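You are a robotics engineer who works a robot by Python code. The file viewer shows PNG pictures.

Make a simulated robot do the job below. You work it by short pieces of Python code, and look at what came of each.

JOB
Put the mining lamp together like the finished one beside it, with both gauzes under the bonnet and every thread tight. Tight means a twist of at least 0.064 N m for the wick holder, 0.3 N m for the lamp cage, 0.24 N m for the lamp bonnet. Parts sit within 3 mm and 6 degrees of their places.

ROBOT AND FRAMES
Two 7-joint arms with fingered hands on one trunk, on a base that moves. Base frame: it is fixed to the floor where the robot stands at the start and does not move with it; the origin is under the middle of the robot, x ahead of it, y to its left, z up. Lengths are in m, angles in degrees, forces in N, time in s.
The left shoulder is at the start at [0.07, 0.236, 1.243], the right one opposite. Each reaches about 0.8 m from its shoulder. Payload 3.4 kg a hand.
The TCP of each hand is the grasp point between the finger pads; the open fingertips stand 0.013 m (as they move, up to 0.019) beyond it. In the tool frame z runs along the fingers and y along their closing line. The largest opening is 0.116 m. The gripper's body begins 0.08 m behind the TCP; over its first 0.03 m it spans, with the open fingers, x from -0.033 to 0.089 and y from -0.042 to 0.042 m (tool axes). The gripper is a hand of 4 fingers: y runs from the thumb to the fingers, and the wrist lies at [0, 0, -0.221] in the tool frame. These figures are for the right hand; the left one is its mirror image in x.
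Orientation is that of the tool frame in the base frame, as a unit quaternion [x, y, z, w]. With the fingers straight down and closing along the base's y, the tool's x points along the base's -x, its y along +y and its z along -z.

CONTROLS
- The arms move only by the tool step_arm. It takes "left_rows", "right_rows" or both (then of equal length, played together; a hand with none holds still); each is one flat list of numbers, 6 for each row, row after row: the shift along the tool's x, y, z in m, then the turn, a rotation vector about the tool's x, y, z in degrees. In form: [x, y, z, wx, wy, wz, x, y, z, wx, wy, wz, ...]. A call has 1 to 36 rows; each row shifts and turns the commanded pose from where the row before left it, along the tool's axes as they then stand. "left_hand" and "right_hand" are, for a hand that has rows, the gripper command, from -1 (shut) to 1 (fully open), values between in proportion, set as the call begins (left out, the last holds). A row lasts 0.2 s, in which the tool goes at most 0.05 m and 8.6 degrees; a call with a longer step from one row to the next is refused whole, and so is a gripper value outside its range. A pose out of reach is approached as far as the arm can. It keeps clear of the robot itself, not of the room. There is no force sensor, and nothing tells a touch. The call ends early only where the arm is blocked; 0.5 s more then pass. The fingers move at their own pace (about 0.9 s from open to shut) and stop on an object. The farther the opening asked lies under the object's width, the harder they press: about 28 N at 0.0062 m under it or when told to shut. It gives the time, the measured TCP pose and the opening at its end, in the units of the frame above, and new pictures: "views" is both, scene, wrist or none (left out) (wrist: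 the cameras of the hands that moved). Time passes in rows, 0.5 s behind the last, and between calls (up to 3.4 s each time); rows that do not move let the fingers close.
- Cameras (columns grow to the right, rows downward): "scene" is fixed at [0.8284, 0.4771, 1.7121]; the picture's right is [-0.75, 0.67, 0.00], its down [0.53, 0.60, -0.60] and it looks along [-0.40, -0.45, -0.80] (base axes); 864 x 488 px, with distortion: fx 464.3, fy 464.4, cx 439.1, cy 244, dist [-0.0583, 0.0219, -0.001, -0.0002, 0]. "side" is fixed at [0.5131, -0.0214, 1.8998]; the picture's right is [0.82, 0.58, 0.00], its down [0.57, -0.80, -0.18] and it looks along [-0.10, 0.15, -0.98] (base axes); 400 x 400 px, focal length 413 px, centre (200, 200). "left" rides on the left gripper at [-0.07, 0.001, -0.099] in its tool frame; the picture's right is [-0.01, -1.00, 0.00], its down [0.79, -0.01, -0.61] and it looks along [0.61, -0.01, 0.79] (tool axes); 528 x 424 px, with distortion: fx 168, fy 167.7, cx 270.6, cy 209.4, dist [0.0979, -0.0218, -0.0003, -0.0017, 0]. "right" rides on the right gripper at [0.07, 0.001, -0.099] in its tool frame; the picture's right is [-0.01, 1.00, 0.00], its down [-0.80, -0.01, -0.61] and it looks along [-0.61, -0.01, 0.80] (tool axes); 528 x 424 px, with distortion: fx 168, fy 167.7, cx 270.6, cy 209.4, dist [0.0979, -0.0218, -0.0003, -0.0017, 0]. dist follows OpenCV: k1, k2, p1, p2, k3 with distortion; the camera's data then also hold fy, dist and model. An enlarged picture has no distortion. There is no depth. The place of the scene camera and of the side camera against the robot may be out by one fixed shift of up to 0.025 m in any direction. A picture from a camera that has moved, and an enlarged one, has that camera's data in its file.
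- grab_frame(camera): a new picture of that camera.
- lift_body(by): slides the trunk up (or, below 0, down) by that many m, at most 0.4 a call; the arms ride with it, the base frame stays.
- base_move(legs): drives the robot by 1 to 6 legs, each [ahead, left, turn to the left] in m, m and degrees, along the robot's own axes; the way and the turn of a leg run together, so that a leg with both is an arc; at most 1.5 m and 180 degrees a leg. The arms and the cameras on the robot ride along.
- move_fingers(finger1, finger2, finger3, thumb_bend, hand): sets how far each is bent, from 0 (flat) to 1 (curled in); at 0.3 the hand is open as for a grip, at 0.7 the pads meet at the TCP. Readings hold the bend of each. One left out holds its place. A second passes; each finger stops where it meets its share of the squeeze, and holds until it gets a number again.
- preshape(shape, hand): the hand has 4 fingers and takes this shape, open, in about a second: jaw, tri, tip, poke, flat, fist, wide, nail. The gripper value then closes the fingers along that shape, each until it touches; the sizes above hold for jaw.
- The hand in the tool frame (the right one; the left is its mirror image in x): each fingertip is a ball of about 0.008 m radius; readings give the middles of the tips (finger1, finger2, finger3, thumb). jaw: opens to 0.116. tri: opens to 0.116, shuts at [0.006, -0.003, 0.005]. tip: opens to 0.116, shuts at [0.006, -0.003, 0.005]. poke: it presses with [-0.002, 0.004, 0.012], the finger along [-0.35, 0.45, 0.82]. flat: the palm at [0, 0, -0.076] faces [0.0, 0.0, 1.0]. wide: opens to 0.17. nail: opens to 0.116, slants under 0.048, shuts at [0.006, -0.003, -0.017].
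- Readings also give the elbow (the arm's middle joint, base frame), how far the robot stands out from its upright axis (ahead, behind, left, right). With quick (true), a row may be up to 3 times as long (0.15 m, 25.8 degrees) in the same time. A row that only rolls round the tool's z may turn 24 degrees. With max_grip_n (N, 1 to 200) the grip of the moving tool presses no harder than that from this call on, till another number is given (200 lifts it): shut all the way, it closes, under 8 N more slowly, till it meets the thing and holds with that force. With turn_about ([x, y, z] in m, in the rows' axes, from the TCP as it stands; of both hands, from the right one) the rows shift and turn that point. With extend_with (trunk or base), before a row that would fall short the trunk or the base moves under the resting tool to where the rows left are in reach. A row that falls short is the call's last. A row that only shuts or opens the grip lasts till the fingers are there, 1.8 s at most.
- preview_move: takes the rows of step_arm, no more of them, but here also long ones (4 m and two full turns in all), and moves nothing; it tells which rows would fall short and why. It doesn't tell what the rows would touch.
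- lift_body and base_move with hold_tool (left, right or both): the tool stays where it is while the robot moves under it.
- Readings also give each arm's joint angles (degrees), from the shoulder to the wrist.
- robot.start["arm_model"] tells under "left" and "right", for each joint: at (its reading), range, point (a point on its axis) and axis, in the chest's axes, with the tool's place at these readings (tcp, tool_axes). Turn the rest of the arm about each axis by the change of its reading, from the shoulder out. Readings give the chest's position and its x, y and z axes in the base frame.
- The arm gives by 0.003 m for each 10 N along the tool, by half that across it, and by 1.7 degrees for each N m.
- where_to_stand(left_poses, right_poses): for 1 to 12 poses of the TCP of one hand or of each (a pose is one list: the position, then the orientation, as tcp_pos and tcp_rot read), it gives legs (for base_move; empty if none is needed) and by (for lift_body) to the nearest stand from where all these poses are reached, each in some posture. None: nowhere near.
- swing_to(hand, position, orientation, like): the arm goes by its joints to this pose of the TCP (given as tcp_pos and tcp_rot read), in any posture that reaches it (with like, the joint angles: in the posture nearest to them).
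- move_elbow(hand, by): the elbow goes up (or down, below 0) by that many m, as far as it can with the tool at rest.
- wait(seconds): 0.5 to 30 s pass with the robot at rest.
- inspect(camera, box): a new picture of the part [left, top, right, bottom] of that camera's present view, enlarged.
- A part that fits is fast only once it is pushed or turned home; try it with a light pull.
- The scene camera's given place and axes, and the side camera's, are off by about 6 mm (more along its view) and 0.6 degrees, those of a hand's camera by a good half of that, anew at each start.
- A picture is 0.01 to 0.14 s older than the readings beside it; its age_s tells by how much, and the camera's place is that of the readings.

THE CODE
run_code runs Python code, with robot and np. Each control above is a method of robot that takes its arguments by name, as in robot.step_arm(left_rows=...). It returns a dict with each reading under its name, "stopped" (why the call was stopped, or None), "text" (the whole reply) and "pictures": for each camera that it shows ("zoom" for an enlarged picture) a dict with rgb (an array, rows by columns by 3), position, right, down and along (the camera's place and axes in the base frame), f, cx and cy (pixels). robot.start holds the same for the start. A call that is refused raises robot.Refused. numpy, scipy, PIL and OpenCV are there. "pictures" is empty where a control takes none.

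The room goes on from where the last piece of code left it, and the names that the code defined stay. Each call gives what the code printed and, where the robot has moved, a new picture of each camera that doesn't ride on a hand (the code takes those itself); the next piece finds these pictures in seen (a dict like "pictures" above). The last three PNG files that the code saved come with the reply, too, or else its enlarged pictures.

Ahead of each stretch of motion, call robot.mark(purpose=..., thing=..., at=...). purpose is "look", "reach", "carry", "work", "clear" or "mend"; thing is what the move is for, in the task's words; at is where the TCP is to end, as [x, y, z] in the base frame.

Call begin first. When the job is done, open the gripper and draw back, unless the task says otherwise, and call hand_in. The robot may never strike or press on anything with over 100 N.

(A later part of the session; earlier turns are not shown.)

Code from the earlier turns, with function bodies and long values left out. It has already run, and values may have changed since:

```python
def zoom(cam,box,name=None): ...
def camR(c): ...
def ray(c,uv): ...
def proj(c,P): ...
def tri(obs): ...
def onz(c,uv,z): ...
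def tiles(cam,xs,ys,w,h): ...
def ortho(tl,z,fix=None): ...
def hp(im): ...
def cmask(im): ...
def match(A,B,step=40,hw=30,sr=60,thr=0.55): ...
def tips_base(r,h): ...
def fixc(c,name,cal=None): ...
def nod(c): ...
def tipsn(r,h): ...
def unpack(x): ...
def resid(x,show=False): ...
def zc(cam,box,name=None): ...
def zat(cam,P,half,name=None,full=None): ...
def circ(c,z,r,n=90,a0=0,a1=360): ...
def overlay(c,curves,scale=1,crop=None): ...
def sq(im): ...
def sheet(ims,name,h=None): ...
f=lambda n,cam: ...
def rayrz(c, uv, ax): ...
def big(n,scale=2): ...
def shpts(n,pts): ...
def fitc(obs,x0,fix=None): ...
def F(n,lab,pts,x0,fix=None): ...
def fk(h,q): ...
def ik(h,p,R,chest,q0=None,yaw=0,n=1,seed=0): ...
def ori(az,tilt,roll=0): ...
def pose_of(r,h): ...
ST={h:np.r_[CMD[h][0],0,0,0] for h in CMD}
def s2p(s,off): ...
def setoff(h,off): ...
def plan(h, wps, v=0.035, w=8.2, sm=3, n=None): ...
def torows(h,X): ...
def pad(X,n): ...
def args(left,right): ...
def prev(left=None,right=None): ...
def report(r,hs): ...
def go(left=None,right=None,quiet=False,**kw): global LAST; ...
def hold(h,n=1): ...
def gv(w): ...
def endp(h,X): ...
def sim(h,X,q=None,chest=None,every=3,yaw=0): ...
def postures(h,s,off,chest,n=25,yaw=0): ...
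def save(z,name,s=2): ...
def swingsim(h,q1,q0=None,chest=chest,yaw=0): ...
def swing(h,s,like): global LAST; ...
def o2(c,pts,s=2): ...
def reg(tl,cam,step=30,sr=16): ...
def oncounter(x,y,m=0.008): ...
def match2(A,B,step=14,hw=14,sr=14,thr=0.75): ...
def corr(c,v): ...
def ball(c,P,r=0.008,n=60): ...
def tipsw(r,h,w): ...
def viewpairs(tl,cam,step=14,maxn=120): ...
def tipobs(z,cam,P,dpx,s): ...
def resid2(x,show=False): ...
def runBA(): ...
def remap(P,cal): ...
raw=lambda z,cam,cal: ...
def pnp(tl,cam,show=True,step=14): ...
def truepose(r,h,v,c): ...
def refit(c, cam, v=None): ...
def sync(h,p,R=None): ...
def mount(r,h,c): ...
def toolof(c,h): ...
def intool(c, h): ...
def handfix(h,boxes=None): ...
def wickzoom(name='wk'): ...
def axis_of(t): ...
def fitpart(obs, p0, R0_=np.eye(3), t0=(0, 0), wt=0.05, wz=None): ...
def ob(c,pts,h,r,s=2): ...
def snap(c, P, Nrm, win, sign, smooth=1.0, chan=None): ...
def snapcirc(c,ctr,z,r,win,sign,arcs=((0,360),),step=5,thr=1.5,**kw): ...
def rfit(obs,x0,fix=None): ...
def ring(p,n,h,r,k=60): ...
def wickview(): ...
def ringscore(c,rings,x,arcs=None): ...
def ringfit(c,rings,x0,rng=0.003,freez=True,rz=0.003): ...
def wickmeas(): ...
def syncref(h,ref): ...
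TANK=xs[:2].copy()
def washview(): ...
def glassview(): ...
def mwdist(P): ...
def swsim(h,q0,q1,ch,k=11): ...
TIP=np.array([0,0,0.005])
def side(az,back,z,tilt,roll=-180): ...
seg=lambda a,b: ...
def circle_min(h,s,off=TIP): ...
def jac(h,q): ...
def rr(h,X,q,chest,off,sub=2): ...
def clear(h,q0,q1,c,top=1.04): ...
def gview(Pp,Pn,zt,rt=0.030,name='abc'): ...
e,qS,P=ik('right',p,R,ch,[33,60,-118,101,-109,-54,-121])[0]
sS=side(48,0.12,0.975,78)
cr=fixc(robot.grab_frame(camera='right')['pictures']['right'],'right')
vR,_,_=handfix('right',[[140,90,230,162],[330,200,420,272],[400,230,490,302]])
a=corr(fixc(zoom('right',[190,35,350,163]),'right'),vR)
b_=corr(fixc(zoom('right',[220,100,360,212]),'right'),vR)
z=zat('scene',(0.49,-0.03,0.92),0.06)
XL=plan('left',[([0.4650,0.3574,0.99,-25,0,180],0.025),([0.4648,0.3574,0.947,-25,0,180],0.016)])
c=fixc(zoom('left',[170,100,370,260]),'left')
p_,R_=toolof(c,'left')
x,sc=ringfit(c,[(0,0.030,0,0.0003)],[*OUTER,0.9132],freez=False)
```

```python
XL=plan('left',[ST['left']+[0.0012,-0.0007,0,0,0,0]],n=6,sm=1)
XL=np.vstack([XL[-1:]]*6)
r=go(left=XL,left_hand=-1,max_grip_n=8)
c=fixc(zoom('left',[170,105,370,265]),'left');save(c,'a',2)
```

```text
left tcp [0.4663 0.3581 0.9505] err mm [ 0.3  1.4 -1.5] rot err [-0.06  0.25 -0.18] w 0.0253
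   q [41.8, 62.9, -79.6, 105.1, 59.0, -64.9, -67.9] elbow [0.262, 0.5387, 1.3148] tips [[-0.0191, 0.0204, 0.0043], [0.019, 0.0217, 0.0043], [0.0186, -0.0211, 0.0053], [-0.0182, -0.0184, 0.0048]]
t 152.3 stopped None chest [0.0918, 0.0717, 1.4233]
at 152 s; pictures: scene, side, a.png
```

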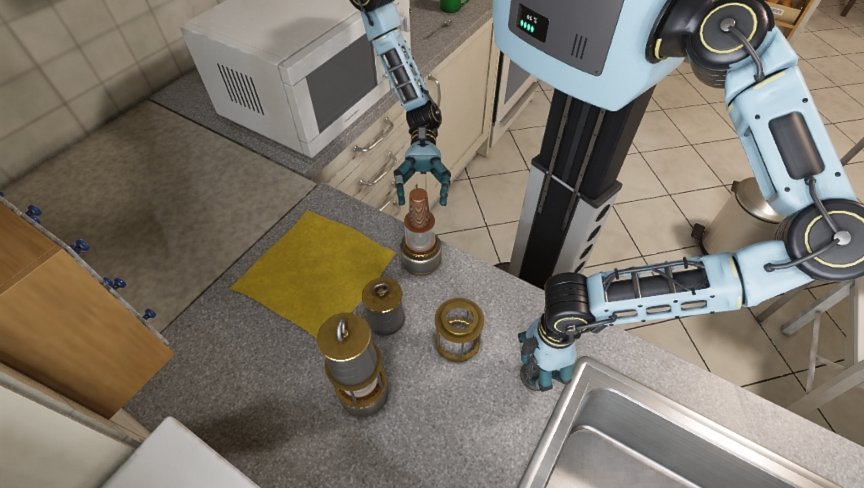

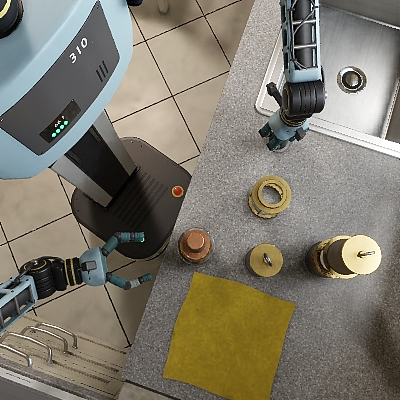

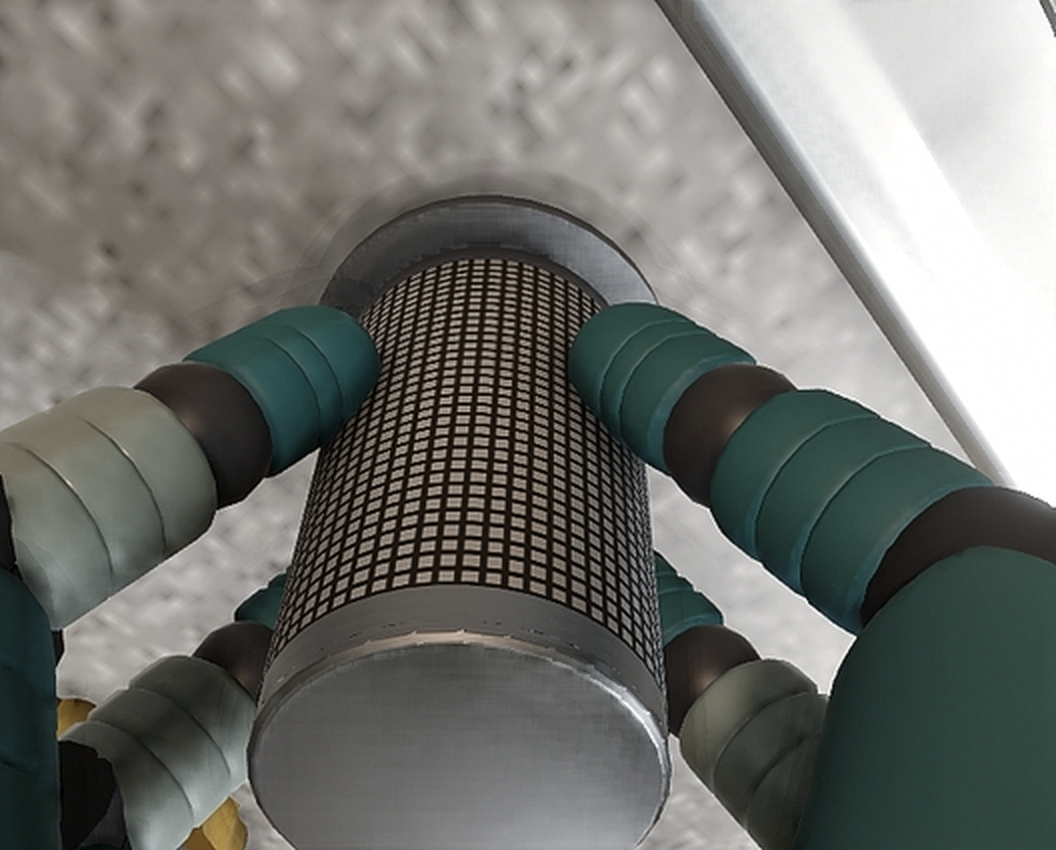

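```python
OGp=np.array([0,0,0.0412]);OGn=np.array([0,0,-1.]);setoff('left',OGp);s=ST['left'].copy();print(s)
XL=plan('left',[([s[0],s[1],0.95,-25,0,180],0.02),[0.46,0.30,1.05,-25,0,180],[0.456,0.12,1.135,-25,0,180],([TANK[0],TANK[1]+0.015,1.135,-25,0,180],0.025),([TANK[0],TANK[1],1.131,-25,0,180],0.01),([TANK[0],TANK[1],1.122,-25,0,180],0.006)],v=0.035)
print(XL[:,:3].round(3));sim('left',XL);pv=prev(XL,None)
```

```text
[  0.466    0.3567   0.9108 -25.       0.     180.    ]
[[0.466 0.357 0.917]
 [0.466 0.357 0.93 ]
 [0.465 0.351 0.953]
 [0.464 0.34  0.979]
 [0.463 0.324 1.008]
 [0.461 0.304 1.035]
 [0.46  0.28  1.056]
 [0.459 0.251 1.073]
 [0.458 0.221 1.087]
 [0.458 0.19  1.102]
 [0.457 0.159 1.116]
 [0.456 0.13  1.127]
 [0.456 0.103 1.134]
 [0.455 0.078 1.135]
 [0.455 0.055 1.135]
 [0.454 0.036 1.134]
 [0.454 0.024 1.132]
 [0.454 0.02  1.127]
 [0.454 0.019 1.124]
 [0.454 0.019 1.122]]
0 0.0 [ 42.  63. -79. 106.  60. -66. -68.] elb [0.264 0.538 1.318] wr [0.466 0.357 1.18 ]
3 0.0 [ 47.  67. -76. 116.  63. -74. -64.] elb [0.262 0.547 1.337] wr [0.464 0.34  1.242]
6 0.0 [ 54.  61. -72. 125.  69. -88. -54.] elb [0.291 0.533 1.34 ] wr [0.46  0.28  1.319]
9 0.0 [ 61.  43. -72. 123.  71. -99. -40.] elb [0.354 0.474 1.326] wr [0.458 0.19  1.365]
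12 0.0 [  67.   24.  -73.  115.   73. -104.  -30.] elb [0.401 0.395 1.329] wr [0.456 0.103 1.396]
15 0.0 [  70.   11.  -77.  104.   73. -103.  -27.] elb [0.418 0.333 1.335] wr [0.454 0.036 1.397]
18 0.0 [  69.    8.  -78.  100.   71. -102.  -27.] elb [0.418 0.316 1.333] wr [0.454 0.019 1.387]
19 0.0 [  69.    8.  -78.  100.   71. -102.  -27.] elb [0.418 0.317 1.332] wr [0.454 0.019 1.385]
20 rows: every row is in reach
left fingertips at the last pose, as now bent (base frame): [[0.427, 0.009, 1.158], [0.461, -0.008, 1.157], [0.479, 0.03, 1.157], [0.443, 0.044, 1.158]]
at 152 s; pictures: scene, side
```

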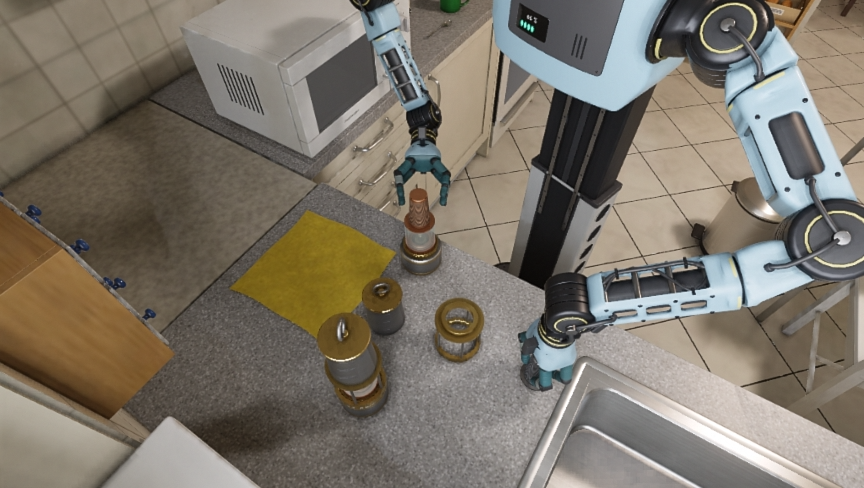

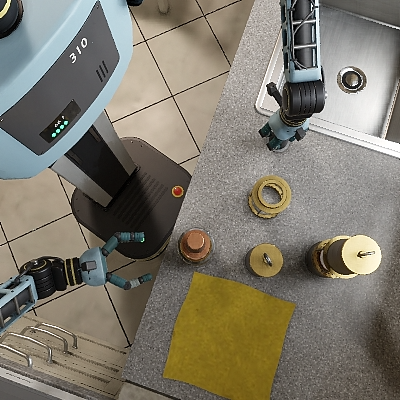

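```python
robot.mark(purpose='carry',thing='outer gauze',at=endp('left',XL))
r=go(left=XL)
vL,pt,Rt=handfix('left',[[220,20,310,92],[300,20,390,92],[310,90,400,162]])
c2=corr(fixc(zoom('left',[170,90,370,250]),'left'),vL)
b=pt+Rt@OGp;n=Rt@OGn
z=zat('scene',(*TANK,1.13),0.075)
G=[circ(TANK,1.0408,0.030),ring(b,n,0.003,0.030),ring(b,n,0.0829,0.0195),circ(TANK,1.1135,0.0163)]
save(overlay(c2,G,2),'a',1);save(overlay(z,G,1.5),'b',1)
```

```text
left tcp [0.4534 0.0187 1.1623] err mm [-0.6  0.2 -0.9] rot err [ 0.02  0.11 -0.18] w 0.0246
   q [72.5, 8.8, -81.2, 101.3, 74.1, -99.1, -25.3] elbow [0.4208, 0.3182, 1.3453] tips [[-0.0197, 0.0195, 0.0046], [0.019, 0.0217, 0.0043], [0.0186, -0.0211, 0.0053], [-0.0182, -0.0184, 0.0048]]
t 156.8 stopped None chest [0.0924, 0.069, 1.4234]
pnp 435 dp mm [-2.18 -1.16 -1.64] dr deg [ 0.01  0.   -0.05] med res 0.05
left true ref [0.4528 0.0183 1.1217] cmd [  0.454    0.0185   1.122  -25.       0.     180.    ] rot [ 0.21  0.03 -0.34]
at 157 s; pictures: scene, side, a.png, b.png
```

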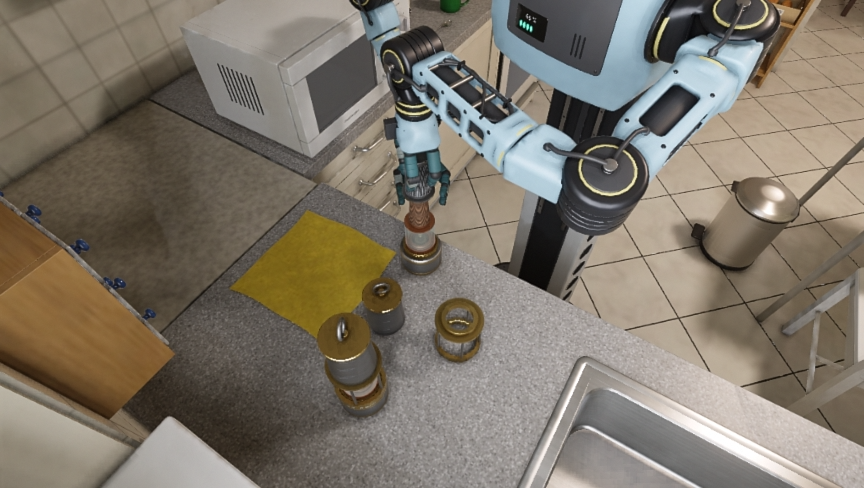

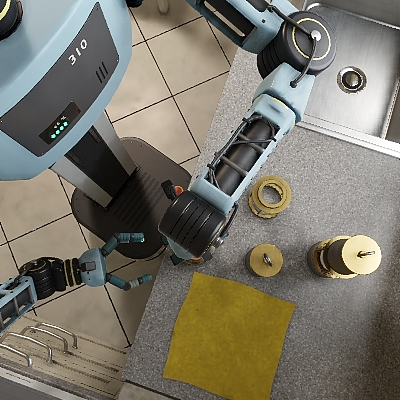

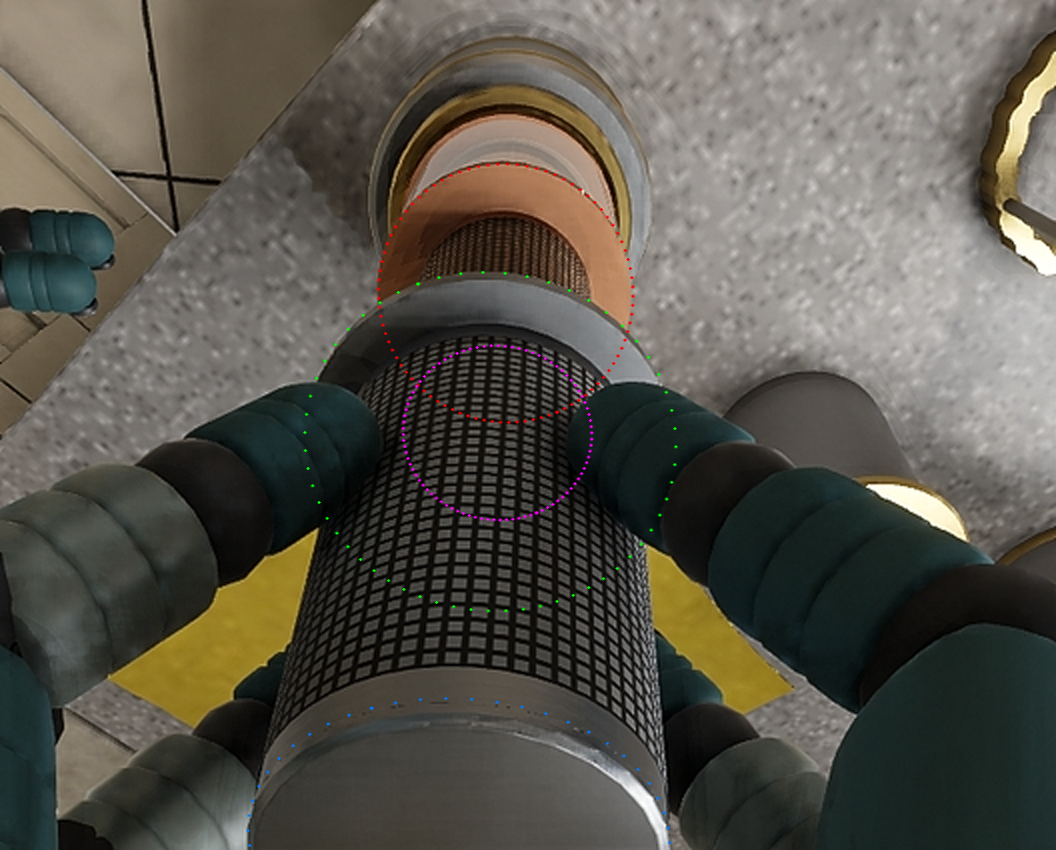

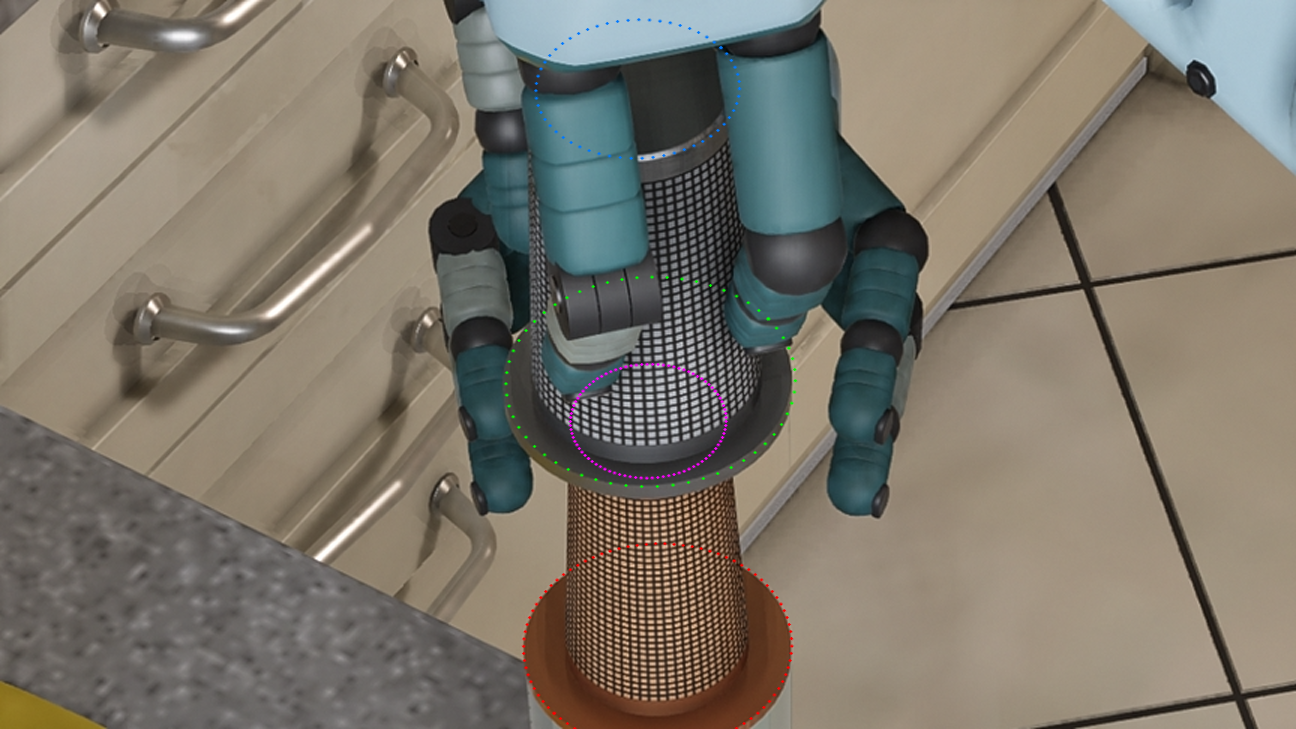

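```python
s=ST['left']+[0.0006,0.0001,0,0,0,0]
a=s.copy();a[2]=1.105;g_=s.copy();g_[2]=1.053
XL=plan('left',[(a,0.008),(g_,0.012)])
robot.mark(purpose='carry',thing='outer gauze',at=endp('left',XL))
r=go(left=XL)
BL2=[[220,20,310,92],[300,20,390,92],[310,90,400,162]];BR2=[[140,90,230,162],[330,200,420,272],[400,230,490,302]]
def oview():
    vL,pt,Rt=handfix('left',BL2);vR,_,_=handfix('right',BR2)
    c2=corr(fixc(zoom('left',[190,100,350,228]),'left'),vL);cr2=corr(fixc(zoom('right',[215,0,325,88]),'right'),vR)
    b=pt+Rt@OGp;n=Rt@OGn
    z=zat('scene',(*TANK,1.06),0.05)
    G=[circ(TANK,1.0408,0.030),ring(b,n,0.003,0.030),ring(b,n,0.0,0.030)]
    save(overlay(c2,G,2),'a',1);save(overlay(z,G,1.5),'b',1);save(overlay(cr2,G,2),'c',1)
oview()
```

```text
left tcp [0.4529 0.0195 1.0935] err mm [-1.7  0.9 -0.7] rot err [-0.06  0.25 -0.18] w 0.0269
   q [67.7, 9.6, -88.1, 98.4, 68.1, -91.3, -27.1] elbow [0.4145, 0.3251, 1.3205] tips [[-0.0197, 0.0195, 0.0046], [0.0194, 0.0201, 0.0038], [0.0192, -0.0212, 0.0035], [-0.0182, -0.0184, 0.0048]]
t 159.8 stopped None chest [0.0924, 0.0683, 1.4216]
pnp 252 dp mm [-1.82 -0.67  0.03] dr deg [ 0.14  0.01 -0.07] med res 0.05
left true ref [0.4522 0.02   1.0523] cmd [  0.4546   0.0186   1.053  -25.       0.     180.    ] rot [ 0.16  0.14 -0.37]
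pnp 1093 dp mm [-0.69 -0.2  -0.73] dr deg [ 0.01 -0.05 -0.04] med res 0.05
right true ref [ 0.3731 -0.0727  0.9743] cmd [   0.3738   -0.0706    0.975    48.       78.     -180.    ] rot [-0.07 -0.05 -0.03]
at 160 s; pictures: scene, side, a.png, b.png, c.png
```

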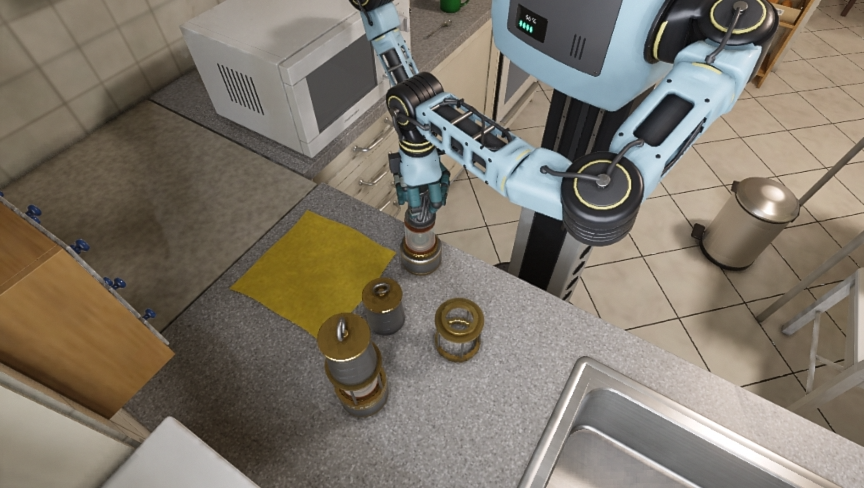

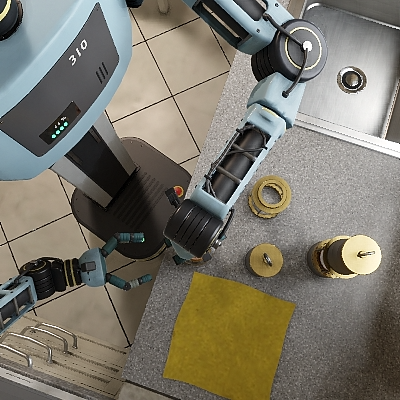

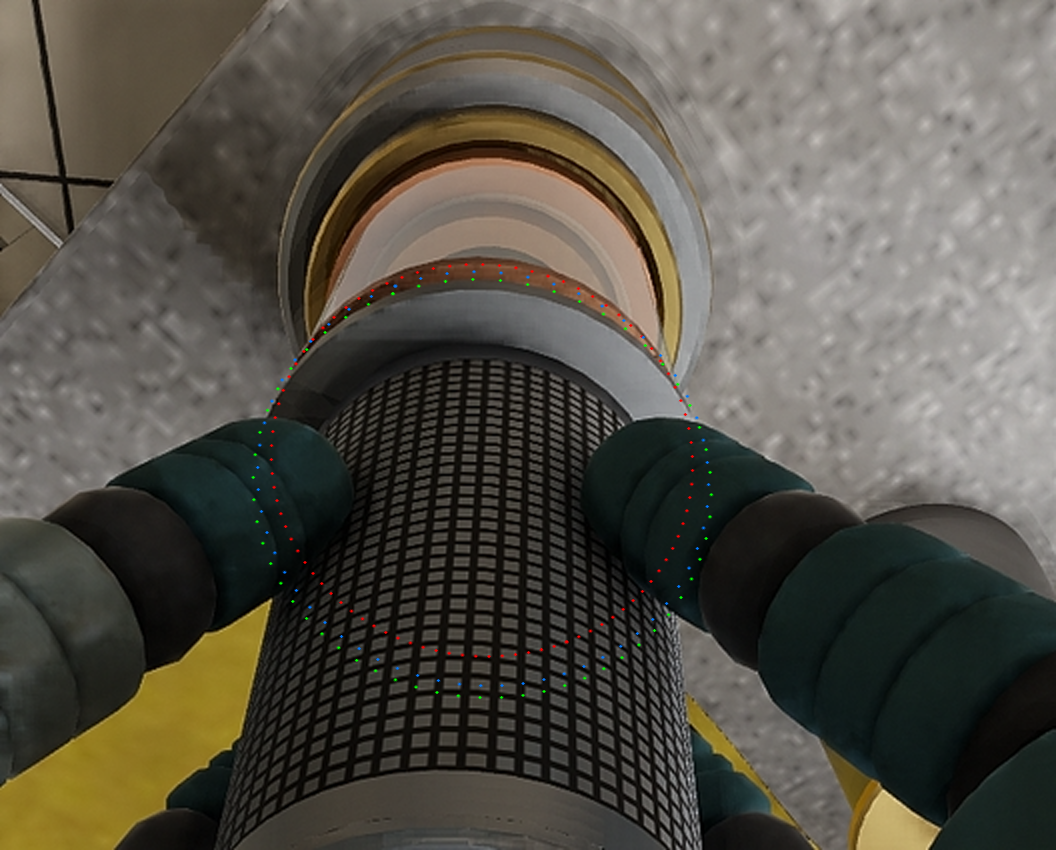

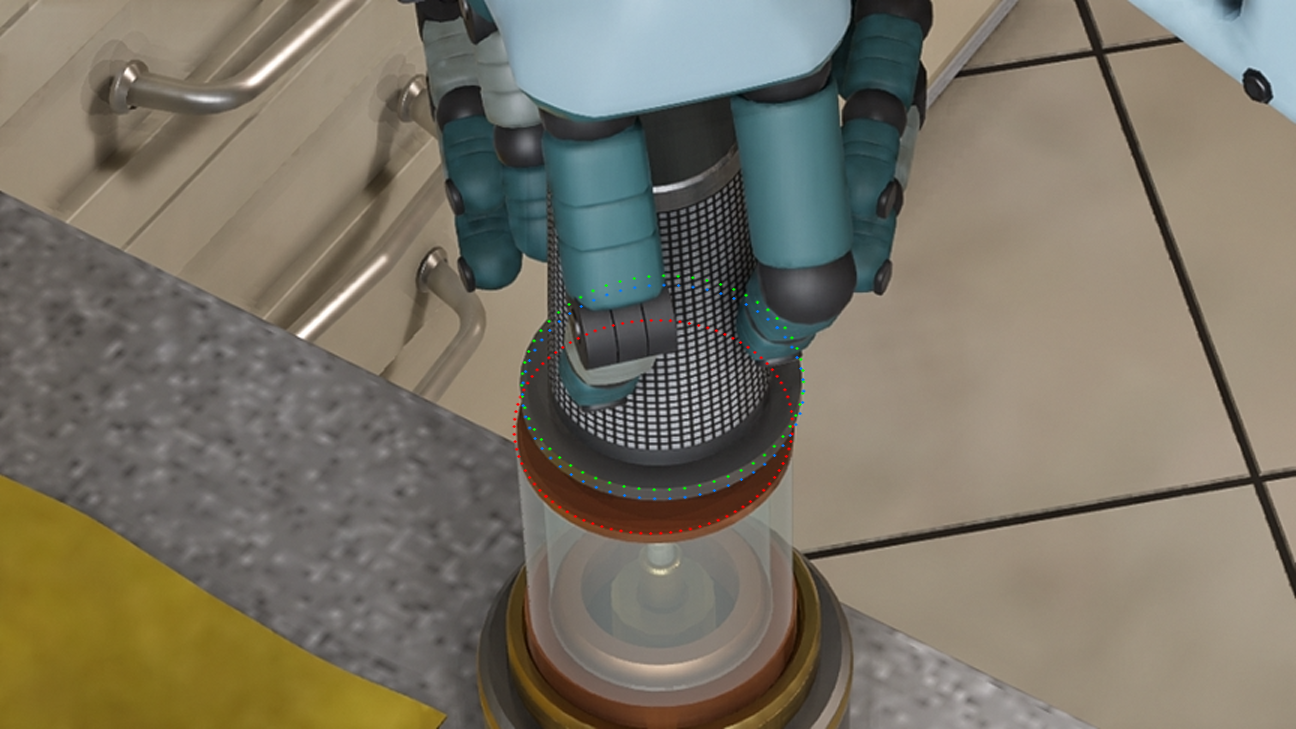

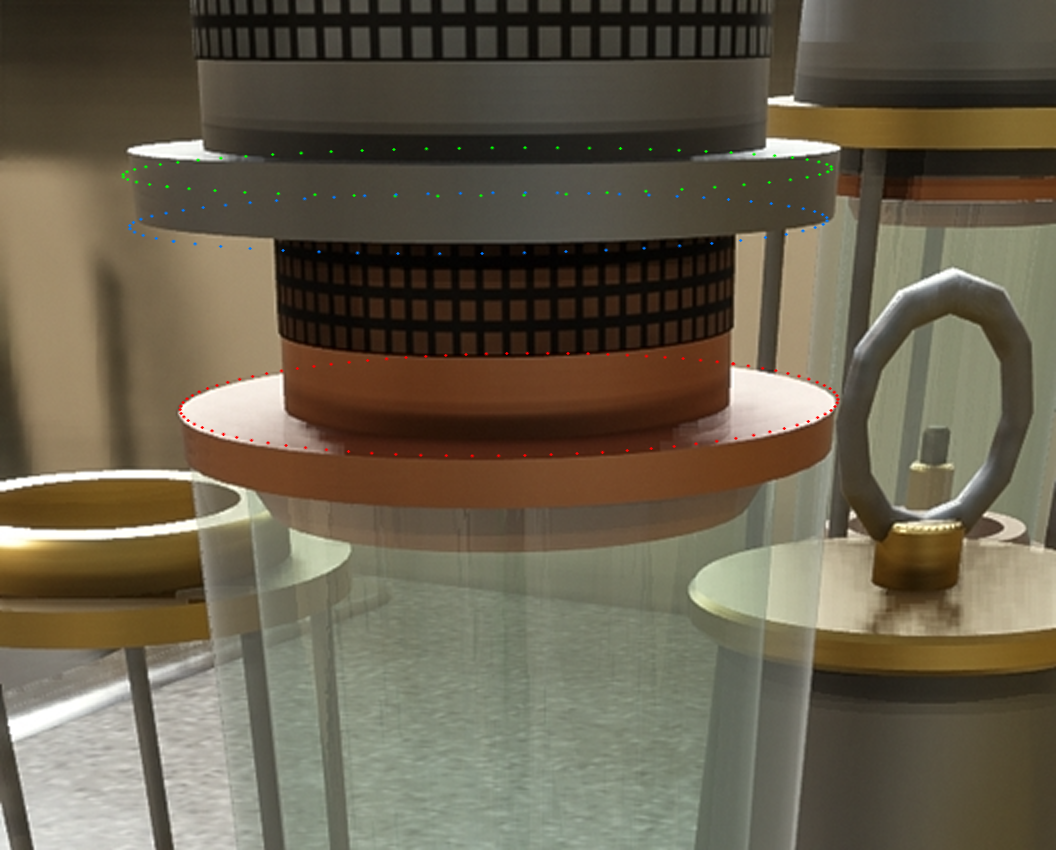

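```python
s=ST['left']+[0.0012,-0.0011,0,0,0,0]
a=s.copy();a[2]=1.047;g_=s.copy();g_[2]=1.0402
XL=plan('left',[(a,0.0025),(g_,0.003)])
robot.mark(purpose='carry',thing='outer gauze',at=endp('left',XL))
r=go(left=XL);oview()
```

```text
left tcp [0.4541 0.0176 1.0809] err mm [-1.7  0.1 -0.5] rot err [ 0.02  0.11 -0.18] w 0.027
   q [66.8, 9.0, -89.0, 96.6, 67.0, -90.0, -27.7] elbow [0.4158, 0.3207, 1.3156] tips [[-0.0197, 0.0195, 0.0046], [0.019, 0.0208, 0.0037], [0.0192, -0.0212, 0.0035], [-0.0182, -0.0184, 0.0048]]
t 161.7 stopped None chest [0.0921, 0.0684, 1.4216]
pnp 257 dp mm [-1.23 -1.28  0.76] dr deg [ 0.13  0.02 -0.06] med res 0.05
left true ref [0.4538 0.0179 1.0401] cmd [  0.4558   0.0175   1.0402 -25.       0.     180.    ] rot [ 0.18  0.07 -0.36]
pnp 1090 dp mm [-0.74 -0.16 -0.7 ] dr deg [ 0.01 -0.04 -0.05] med res 0.05
right true ref [ 0.373  -0.0727  0.9743] cmd [   0.3738   -0.0706    0.975    48.       78.     -180.    ] rot [-0.08 -0.06 -0.04]
at 162 s; pictures: scene, side, a.png, b.png, c.png
```

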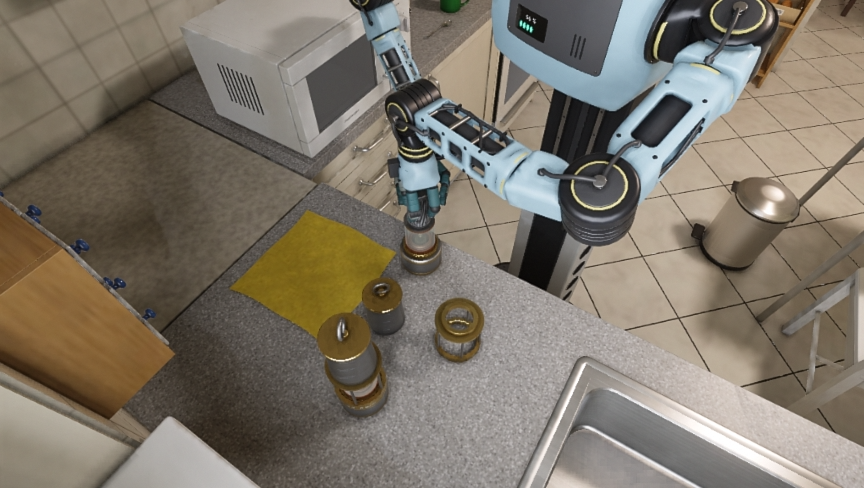

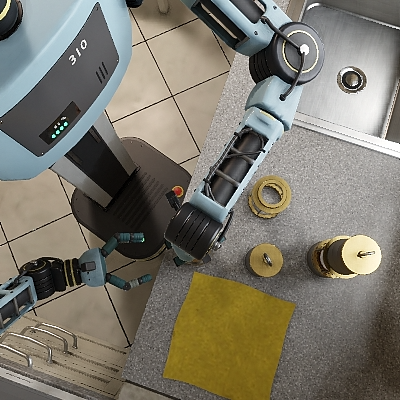

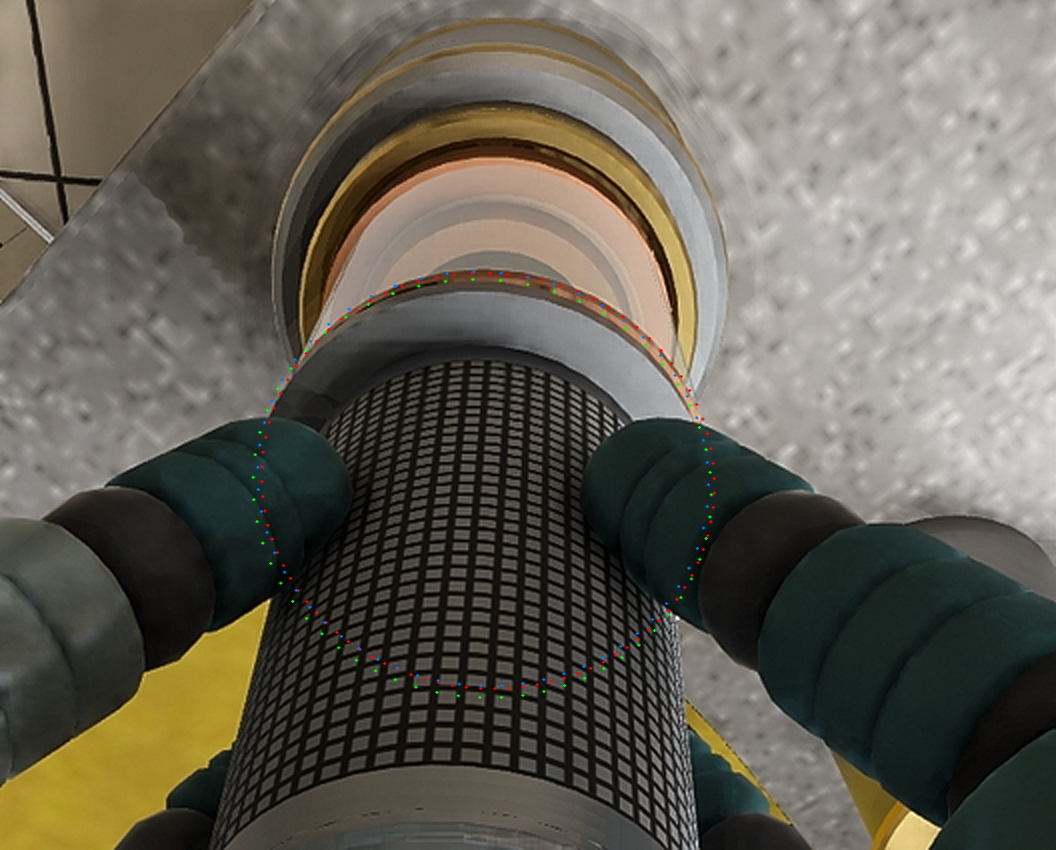

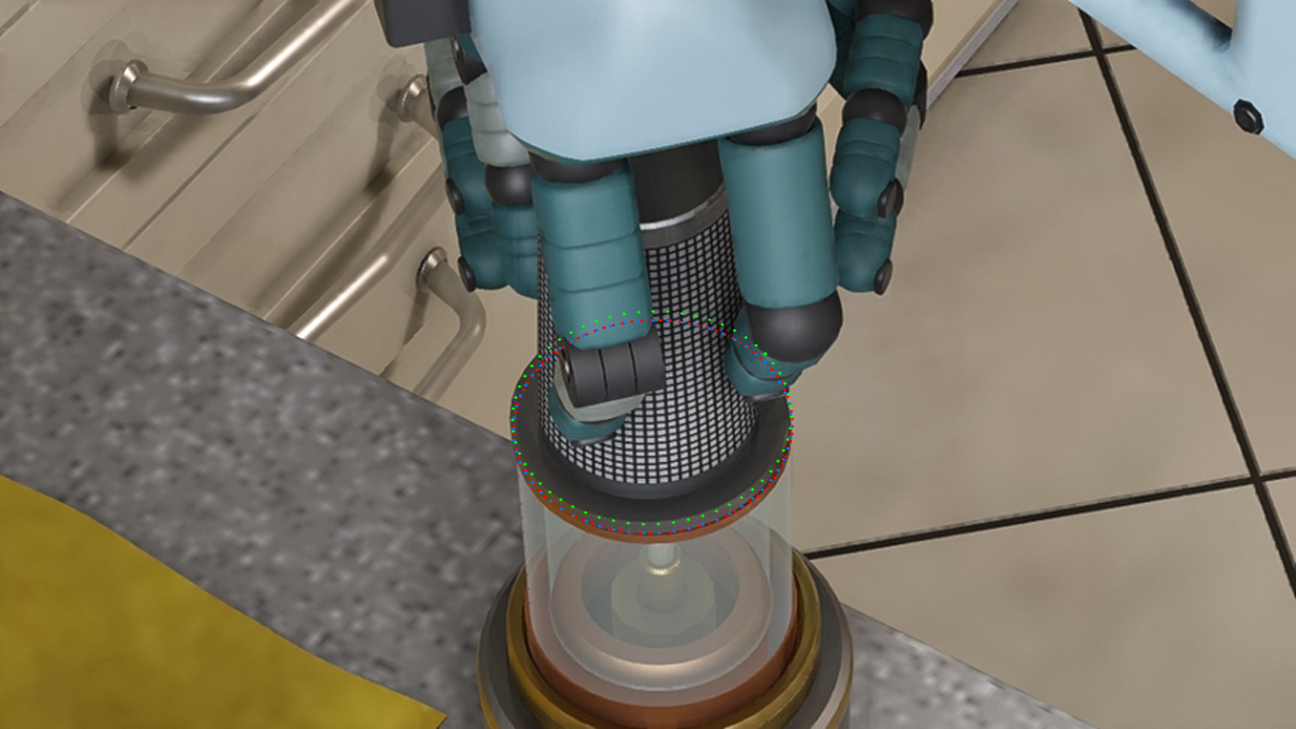

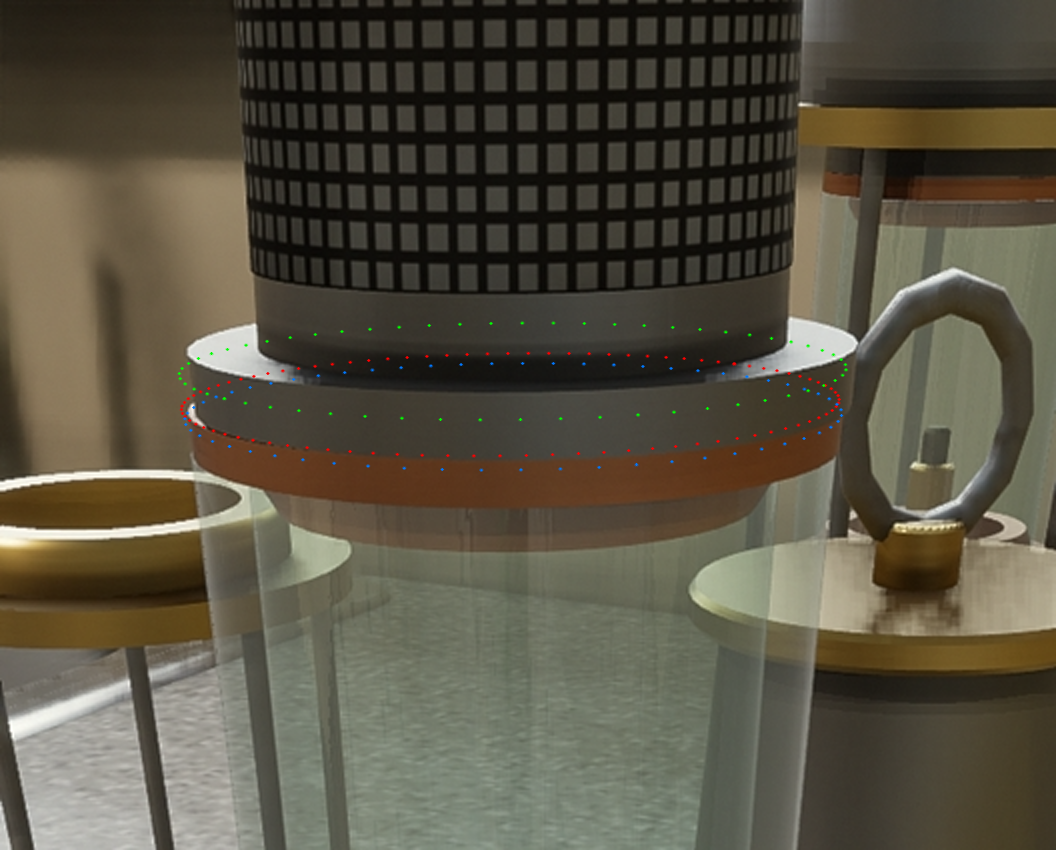

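```python
XL=plan('left',[ST['left']+[-0.0005,0.00045,0,0,0,0]],n=3)
r=go(left=XL);oview()
```

```text
left tcp [0.4538 0.0177 1.081 ] err mm [-1.5 -0.3 -0.4] rot err [ 0.02  0.11 -0.18] w 0.0254
   q [66.8, 9.0, -89.0, 96.7, 67.0, -90.0, -27.7] elbow [0.4158, 0.3207, 1.3156] tips [[-0.0197, 0.0195, 0.0046], [0.019, 0.0208, 0.0037], [0.0192, -0.0212, 0.0035], [-0.0182, -0.0184, 0.0048]]
t 162.9 stopped None chest [0.0922, 0.0683, 1.4216]
pnp 253 dp mm [-1.2  -1.43  0.77] dr deg [ 0.15  0.02 -0.05] med res 0.05
left true ref [0.4535 0.018  1.0402] cmd [  0.4553   0.018    1.0402 -25.       0.     180.    ] rot [ 0.21  0.13 -0.37]
pnp 1093 dp mm [-0.68 -0.22 -0.65] dr deg [ 0.01 -0.05 -0.05] med res 0.05
right true ref [ 0.373  -0.0727  0.9742] cmd [   0.3738   -0.0706    0.975    48.       78.     -180.    ] rot [-0.07 -0.06 -0.04]
at 163 s; pictures: scene, side, a.png, b.png, c.png
```

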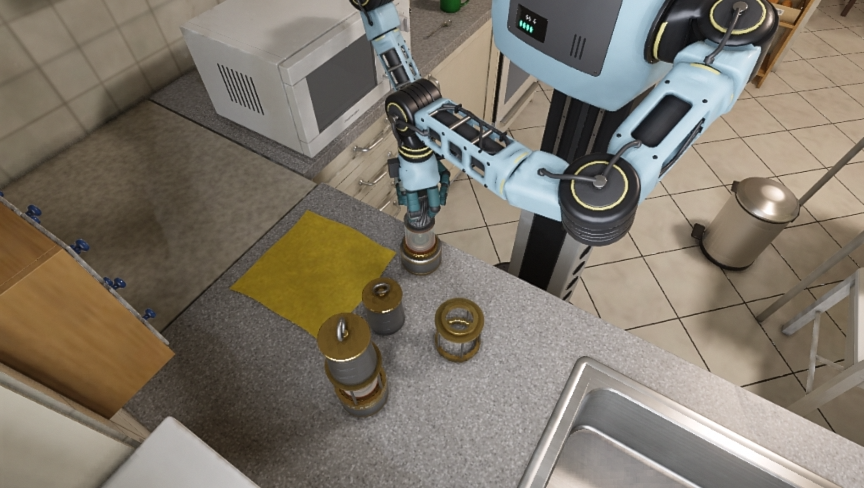

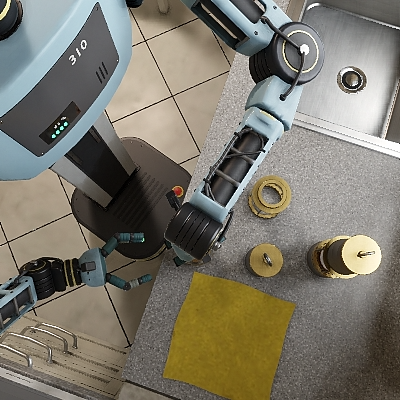

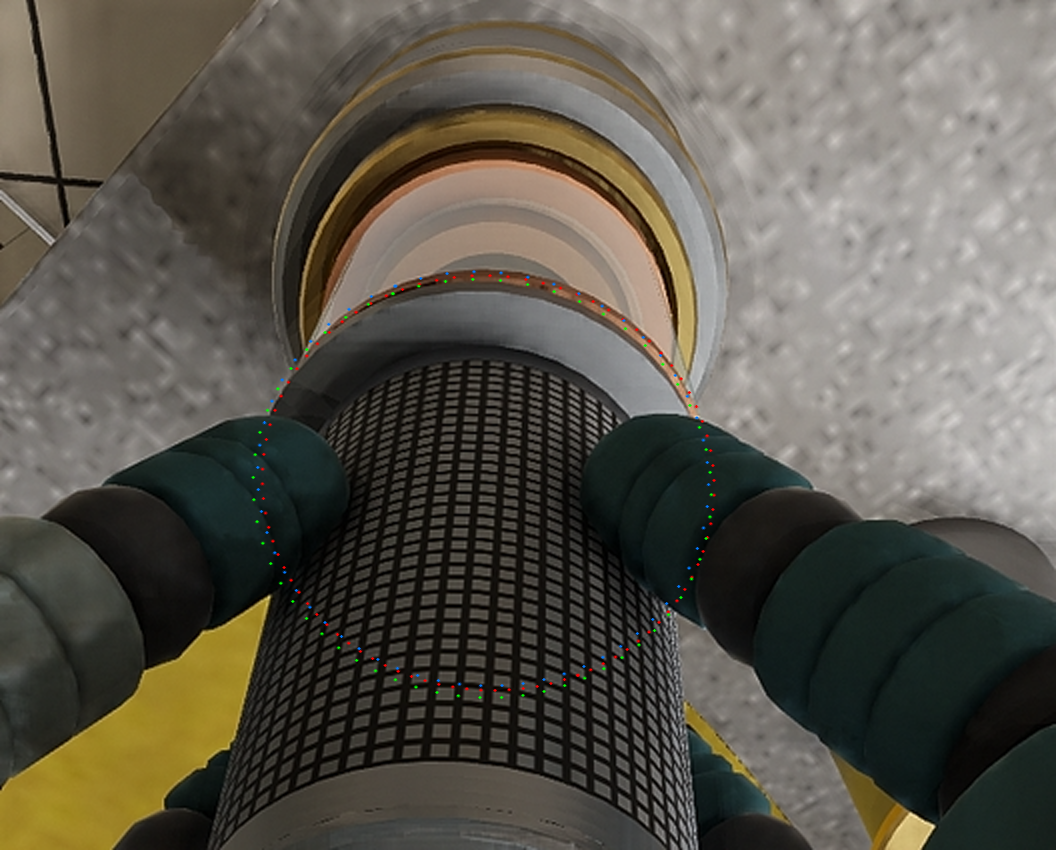

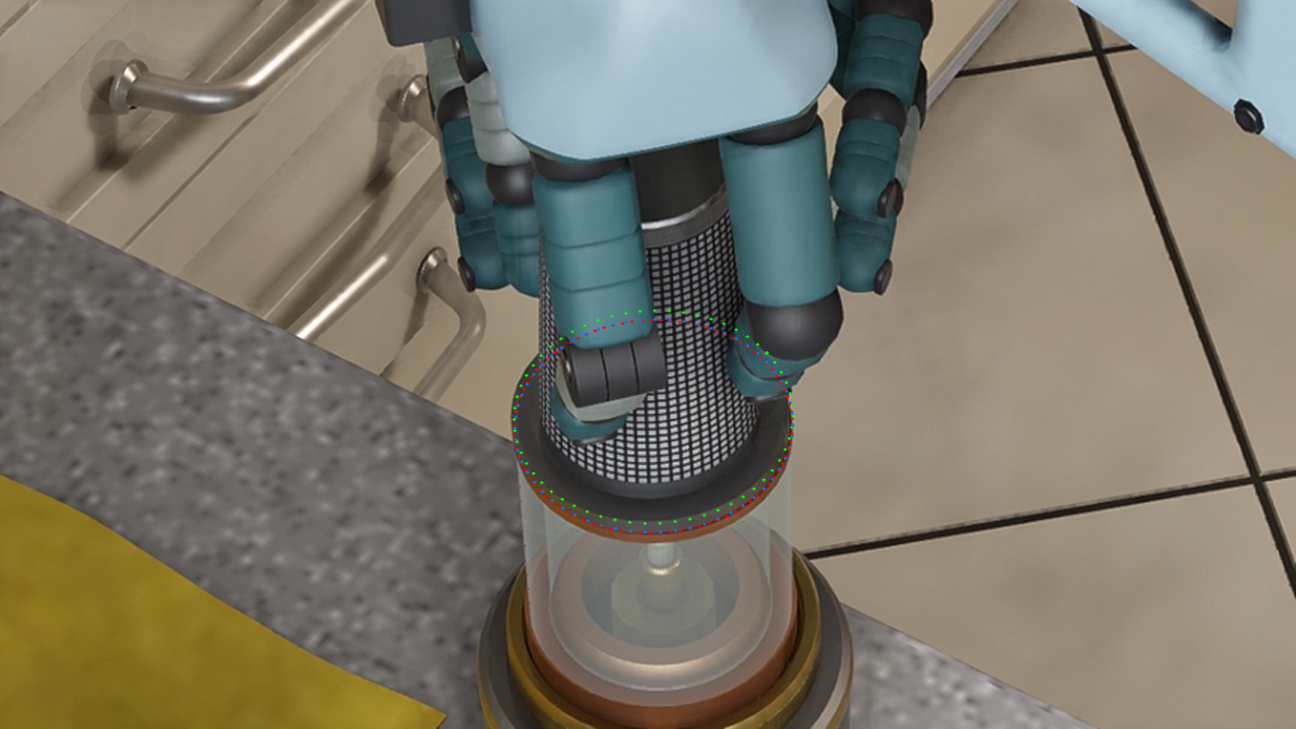

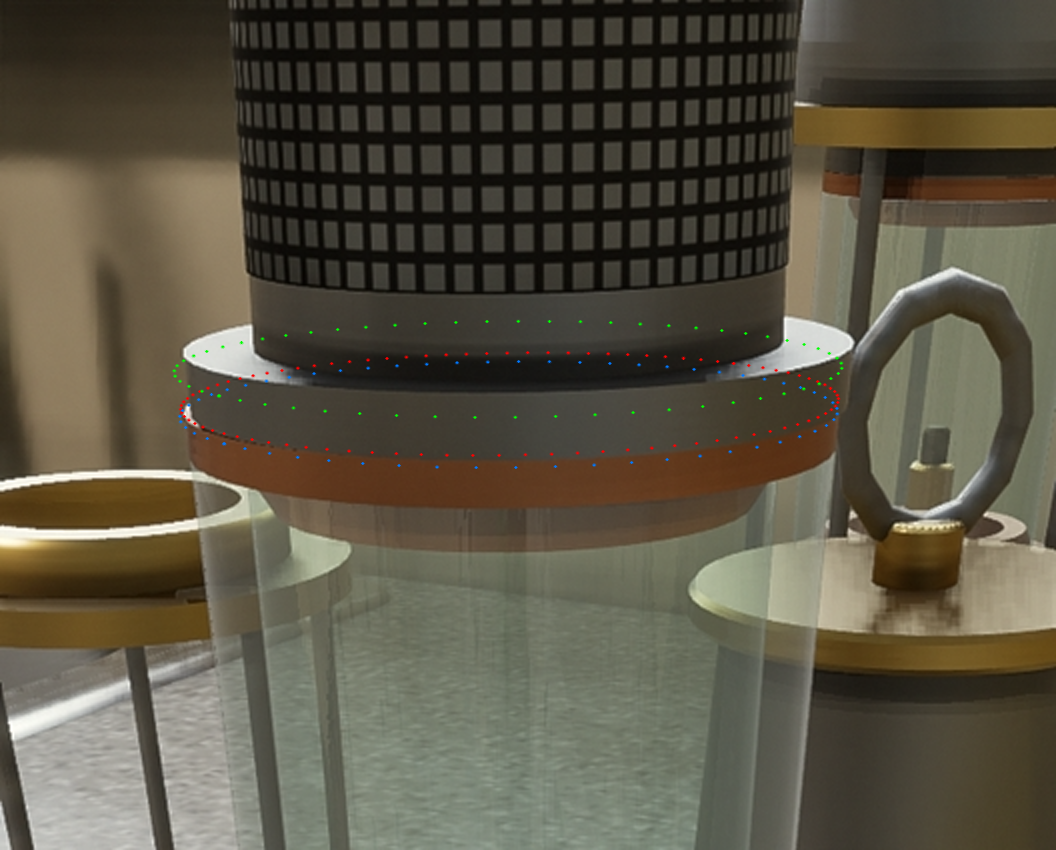

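```python
setoff('left',TIP);s=ST['left'].copy();print(s)
robot.mark(purpose='clear',thing='outer gauze',at=[round(s[0],4),round(s[1],4),1.082])
r=go(left=plan('left',[s+[0,0,0.0005,0,0,0]],n=3),left_hand=gv(0.10))
z=zat('scene',(*CAGE,0.96),0.07);save(overlay(z,[circ(CAGE,0.9985,0.0438),circ(CAGE,1.0061,0.032),circ(CAGE,0.9216,0.044)],1.5),'a',1)
XL=plan('left',[([s[0],s[1],1.152,10,0,180],0.03),[0.475,0.08,1.152,55,0,180],[CAGE[0]-0.004,CAGE[1]-0.01,1.07,140,0,180],([*CAGE,1.022,160,0,180],0.02)],v=0.04,w=14)
XR=plan('right',[side(46,0.055,0.955,79),(side(46,0.004,0.945,79)+[0.0008,0.0018,0,0,0,0],0.012)],v=0.018)
print(XL.round(3));sim('left',XL);sim('right',XR);pv=prev(XL,XR)
```

```text
[  0.4553   0.018    1.0764 -25.       0.     180.    ]
left tcp [0.4538 0.0177 1.0804] err mm [-1.5 -0.3 -1.5] rot err [ 0.02  0.11 -0.18] w 0.1007
   q [66.7, 9.0, -89.0, 96.7, 67.0, -90.0, -27.7] elbow [0.4117, 0.3193, 1.3136] tips [[-0.0195, 0.0581, 0.0049], [0.0187, 0.0582, 0.0057], [0.0182, -0.0585, 0.004], [-0.0179, -0.0575, 0.0051]]
t 164.7 stopped None chest [0.0924, 0.0683, 1.4216]
[[  0.455   0.018   1.086 -20.573   0.    180.   ]
 [  0.455   0.018   1.105 -11.719   0.    180.   ]
 [  0.456   0.02    1.13    1.564   0.    180.   ]
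 [  0.459   0.029   1.146  14.854   0.    180.   ]
 [  0.463   0.043   1.152  28.149   0.    180.   ]
 [  0.469   0.061   1.152  41.447   0.    180.   ]
 [  0.475   0.08    1.148  54.746   0.    180.   ]
 [  0.482   0.099   1.139  68.045   0.    180.   ]
 [  0.49    0.117   1.127  81.344   0.    180.   ]
 [  0.497   0.136   1.114  94.643   0.    180.   ]
 [  0.505   0.155   1.101 107.941   0.    180.   ]
 [  0.512   0.174   1.088 121.24    0.    180.   ]
 [  0.519   0.19    1.074 133.444   0.    180.   ]
 [  0.523   0.201   1.058 143.789   0.    180.   ]
 [  0.526   0.207   1.041 152.276   0.    180.   ]
 [  0.527   0.21    1.028 157.425   0.    180.   ]
 [  0.527   0.211   1.022 160.      0.    180.   ]]
0 0.0 [ 67.   9. -88.  97.  68. -91. -24.] elb [0.413 0.32  1.317] wr [0.455 0.018 1.313]
3 0.0 [  69.   11.  -79.  102.   71. -100.   12.] elb [0.417 0.327 1.327] wr [0.459 0.029 1.372]
6 0.0 [  64.   20.  -74.  107.   69. -103.   46.] elb [0.404 0.37  1.315] wr [0.475 0.08  1.374]
9 0.0 [  57.   29.  -69.  108.   63. -101.   76.] elb [0.377 0.412 1.293] wr [0.497 0.136 1.34 ]
12 0.0 [ 47.  35. -62. 105.  57. -99. 103.] elb [0.345 0.439 1.27 ] wr [0.519 0.19  1.301]
15 0.0 [ 41.  35. -59. 100.  52. -94. 121.] elb [0.326 0.44  1.251] wr [0.526 0.21  1.255]
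16 0.0 [ 40.  35. -59. 100.  51. -93. 123.] elb [0.325 0.439 1.248] wr [0.527 0.211 1.248]
0 0.0 [  31.   60. -117.  101. -109.  -54. -122.] elb [ 0.231 -0.392  1.279] wr [ 0.228 -0.231  1.02 ]
3 0.0 [  30.   53. -113.   96. -104.  -53. -124.] elb [ 0.245 -0.37   1.255] wr [ 0.252 -0.196  1.005]
6 0.0 [  31.   47. -111.   92. -100.  -51. -125.] elb [ 0.257 -0.349  1.238] wr [ 0.275 -0.166  0.994]
9 0.0 [  31.   42. -109.   88.  -98.  -49. -125.] elb [ 0.267 -0.332  1.228] wr [ 0.295 -0.145  0.989]
10 0.0 [  31.   42. -109.   88.  -98.  -49. -125.] elb [ 0.268 -0.33   1.227] wr [ 0.298 -0.142  0.988]
17 rows: every row is in reach
left fingertips at the last pose, as now bent (base frame): [[0.564, 0.259, 1.02], [0.528, 0.272, 1.02], [0.488, 0.163, 1.02], [0.523, 0.151, 1.02]]
right fingertips at the last pose, as now bent (base frame): [[0.488, -0.012, 0.964], [0.483, -0.017, 0.926], [0.416, 0.047, 0.926], [0.421, 0.052, 0.964]]
at 165 s; pictures: scene, side, a.png
```

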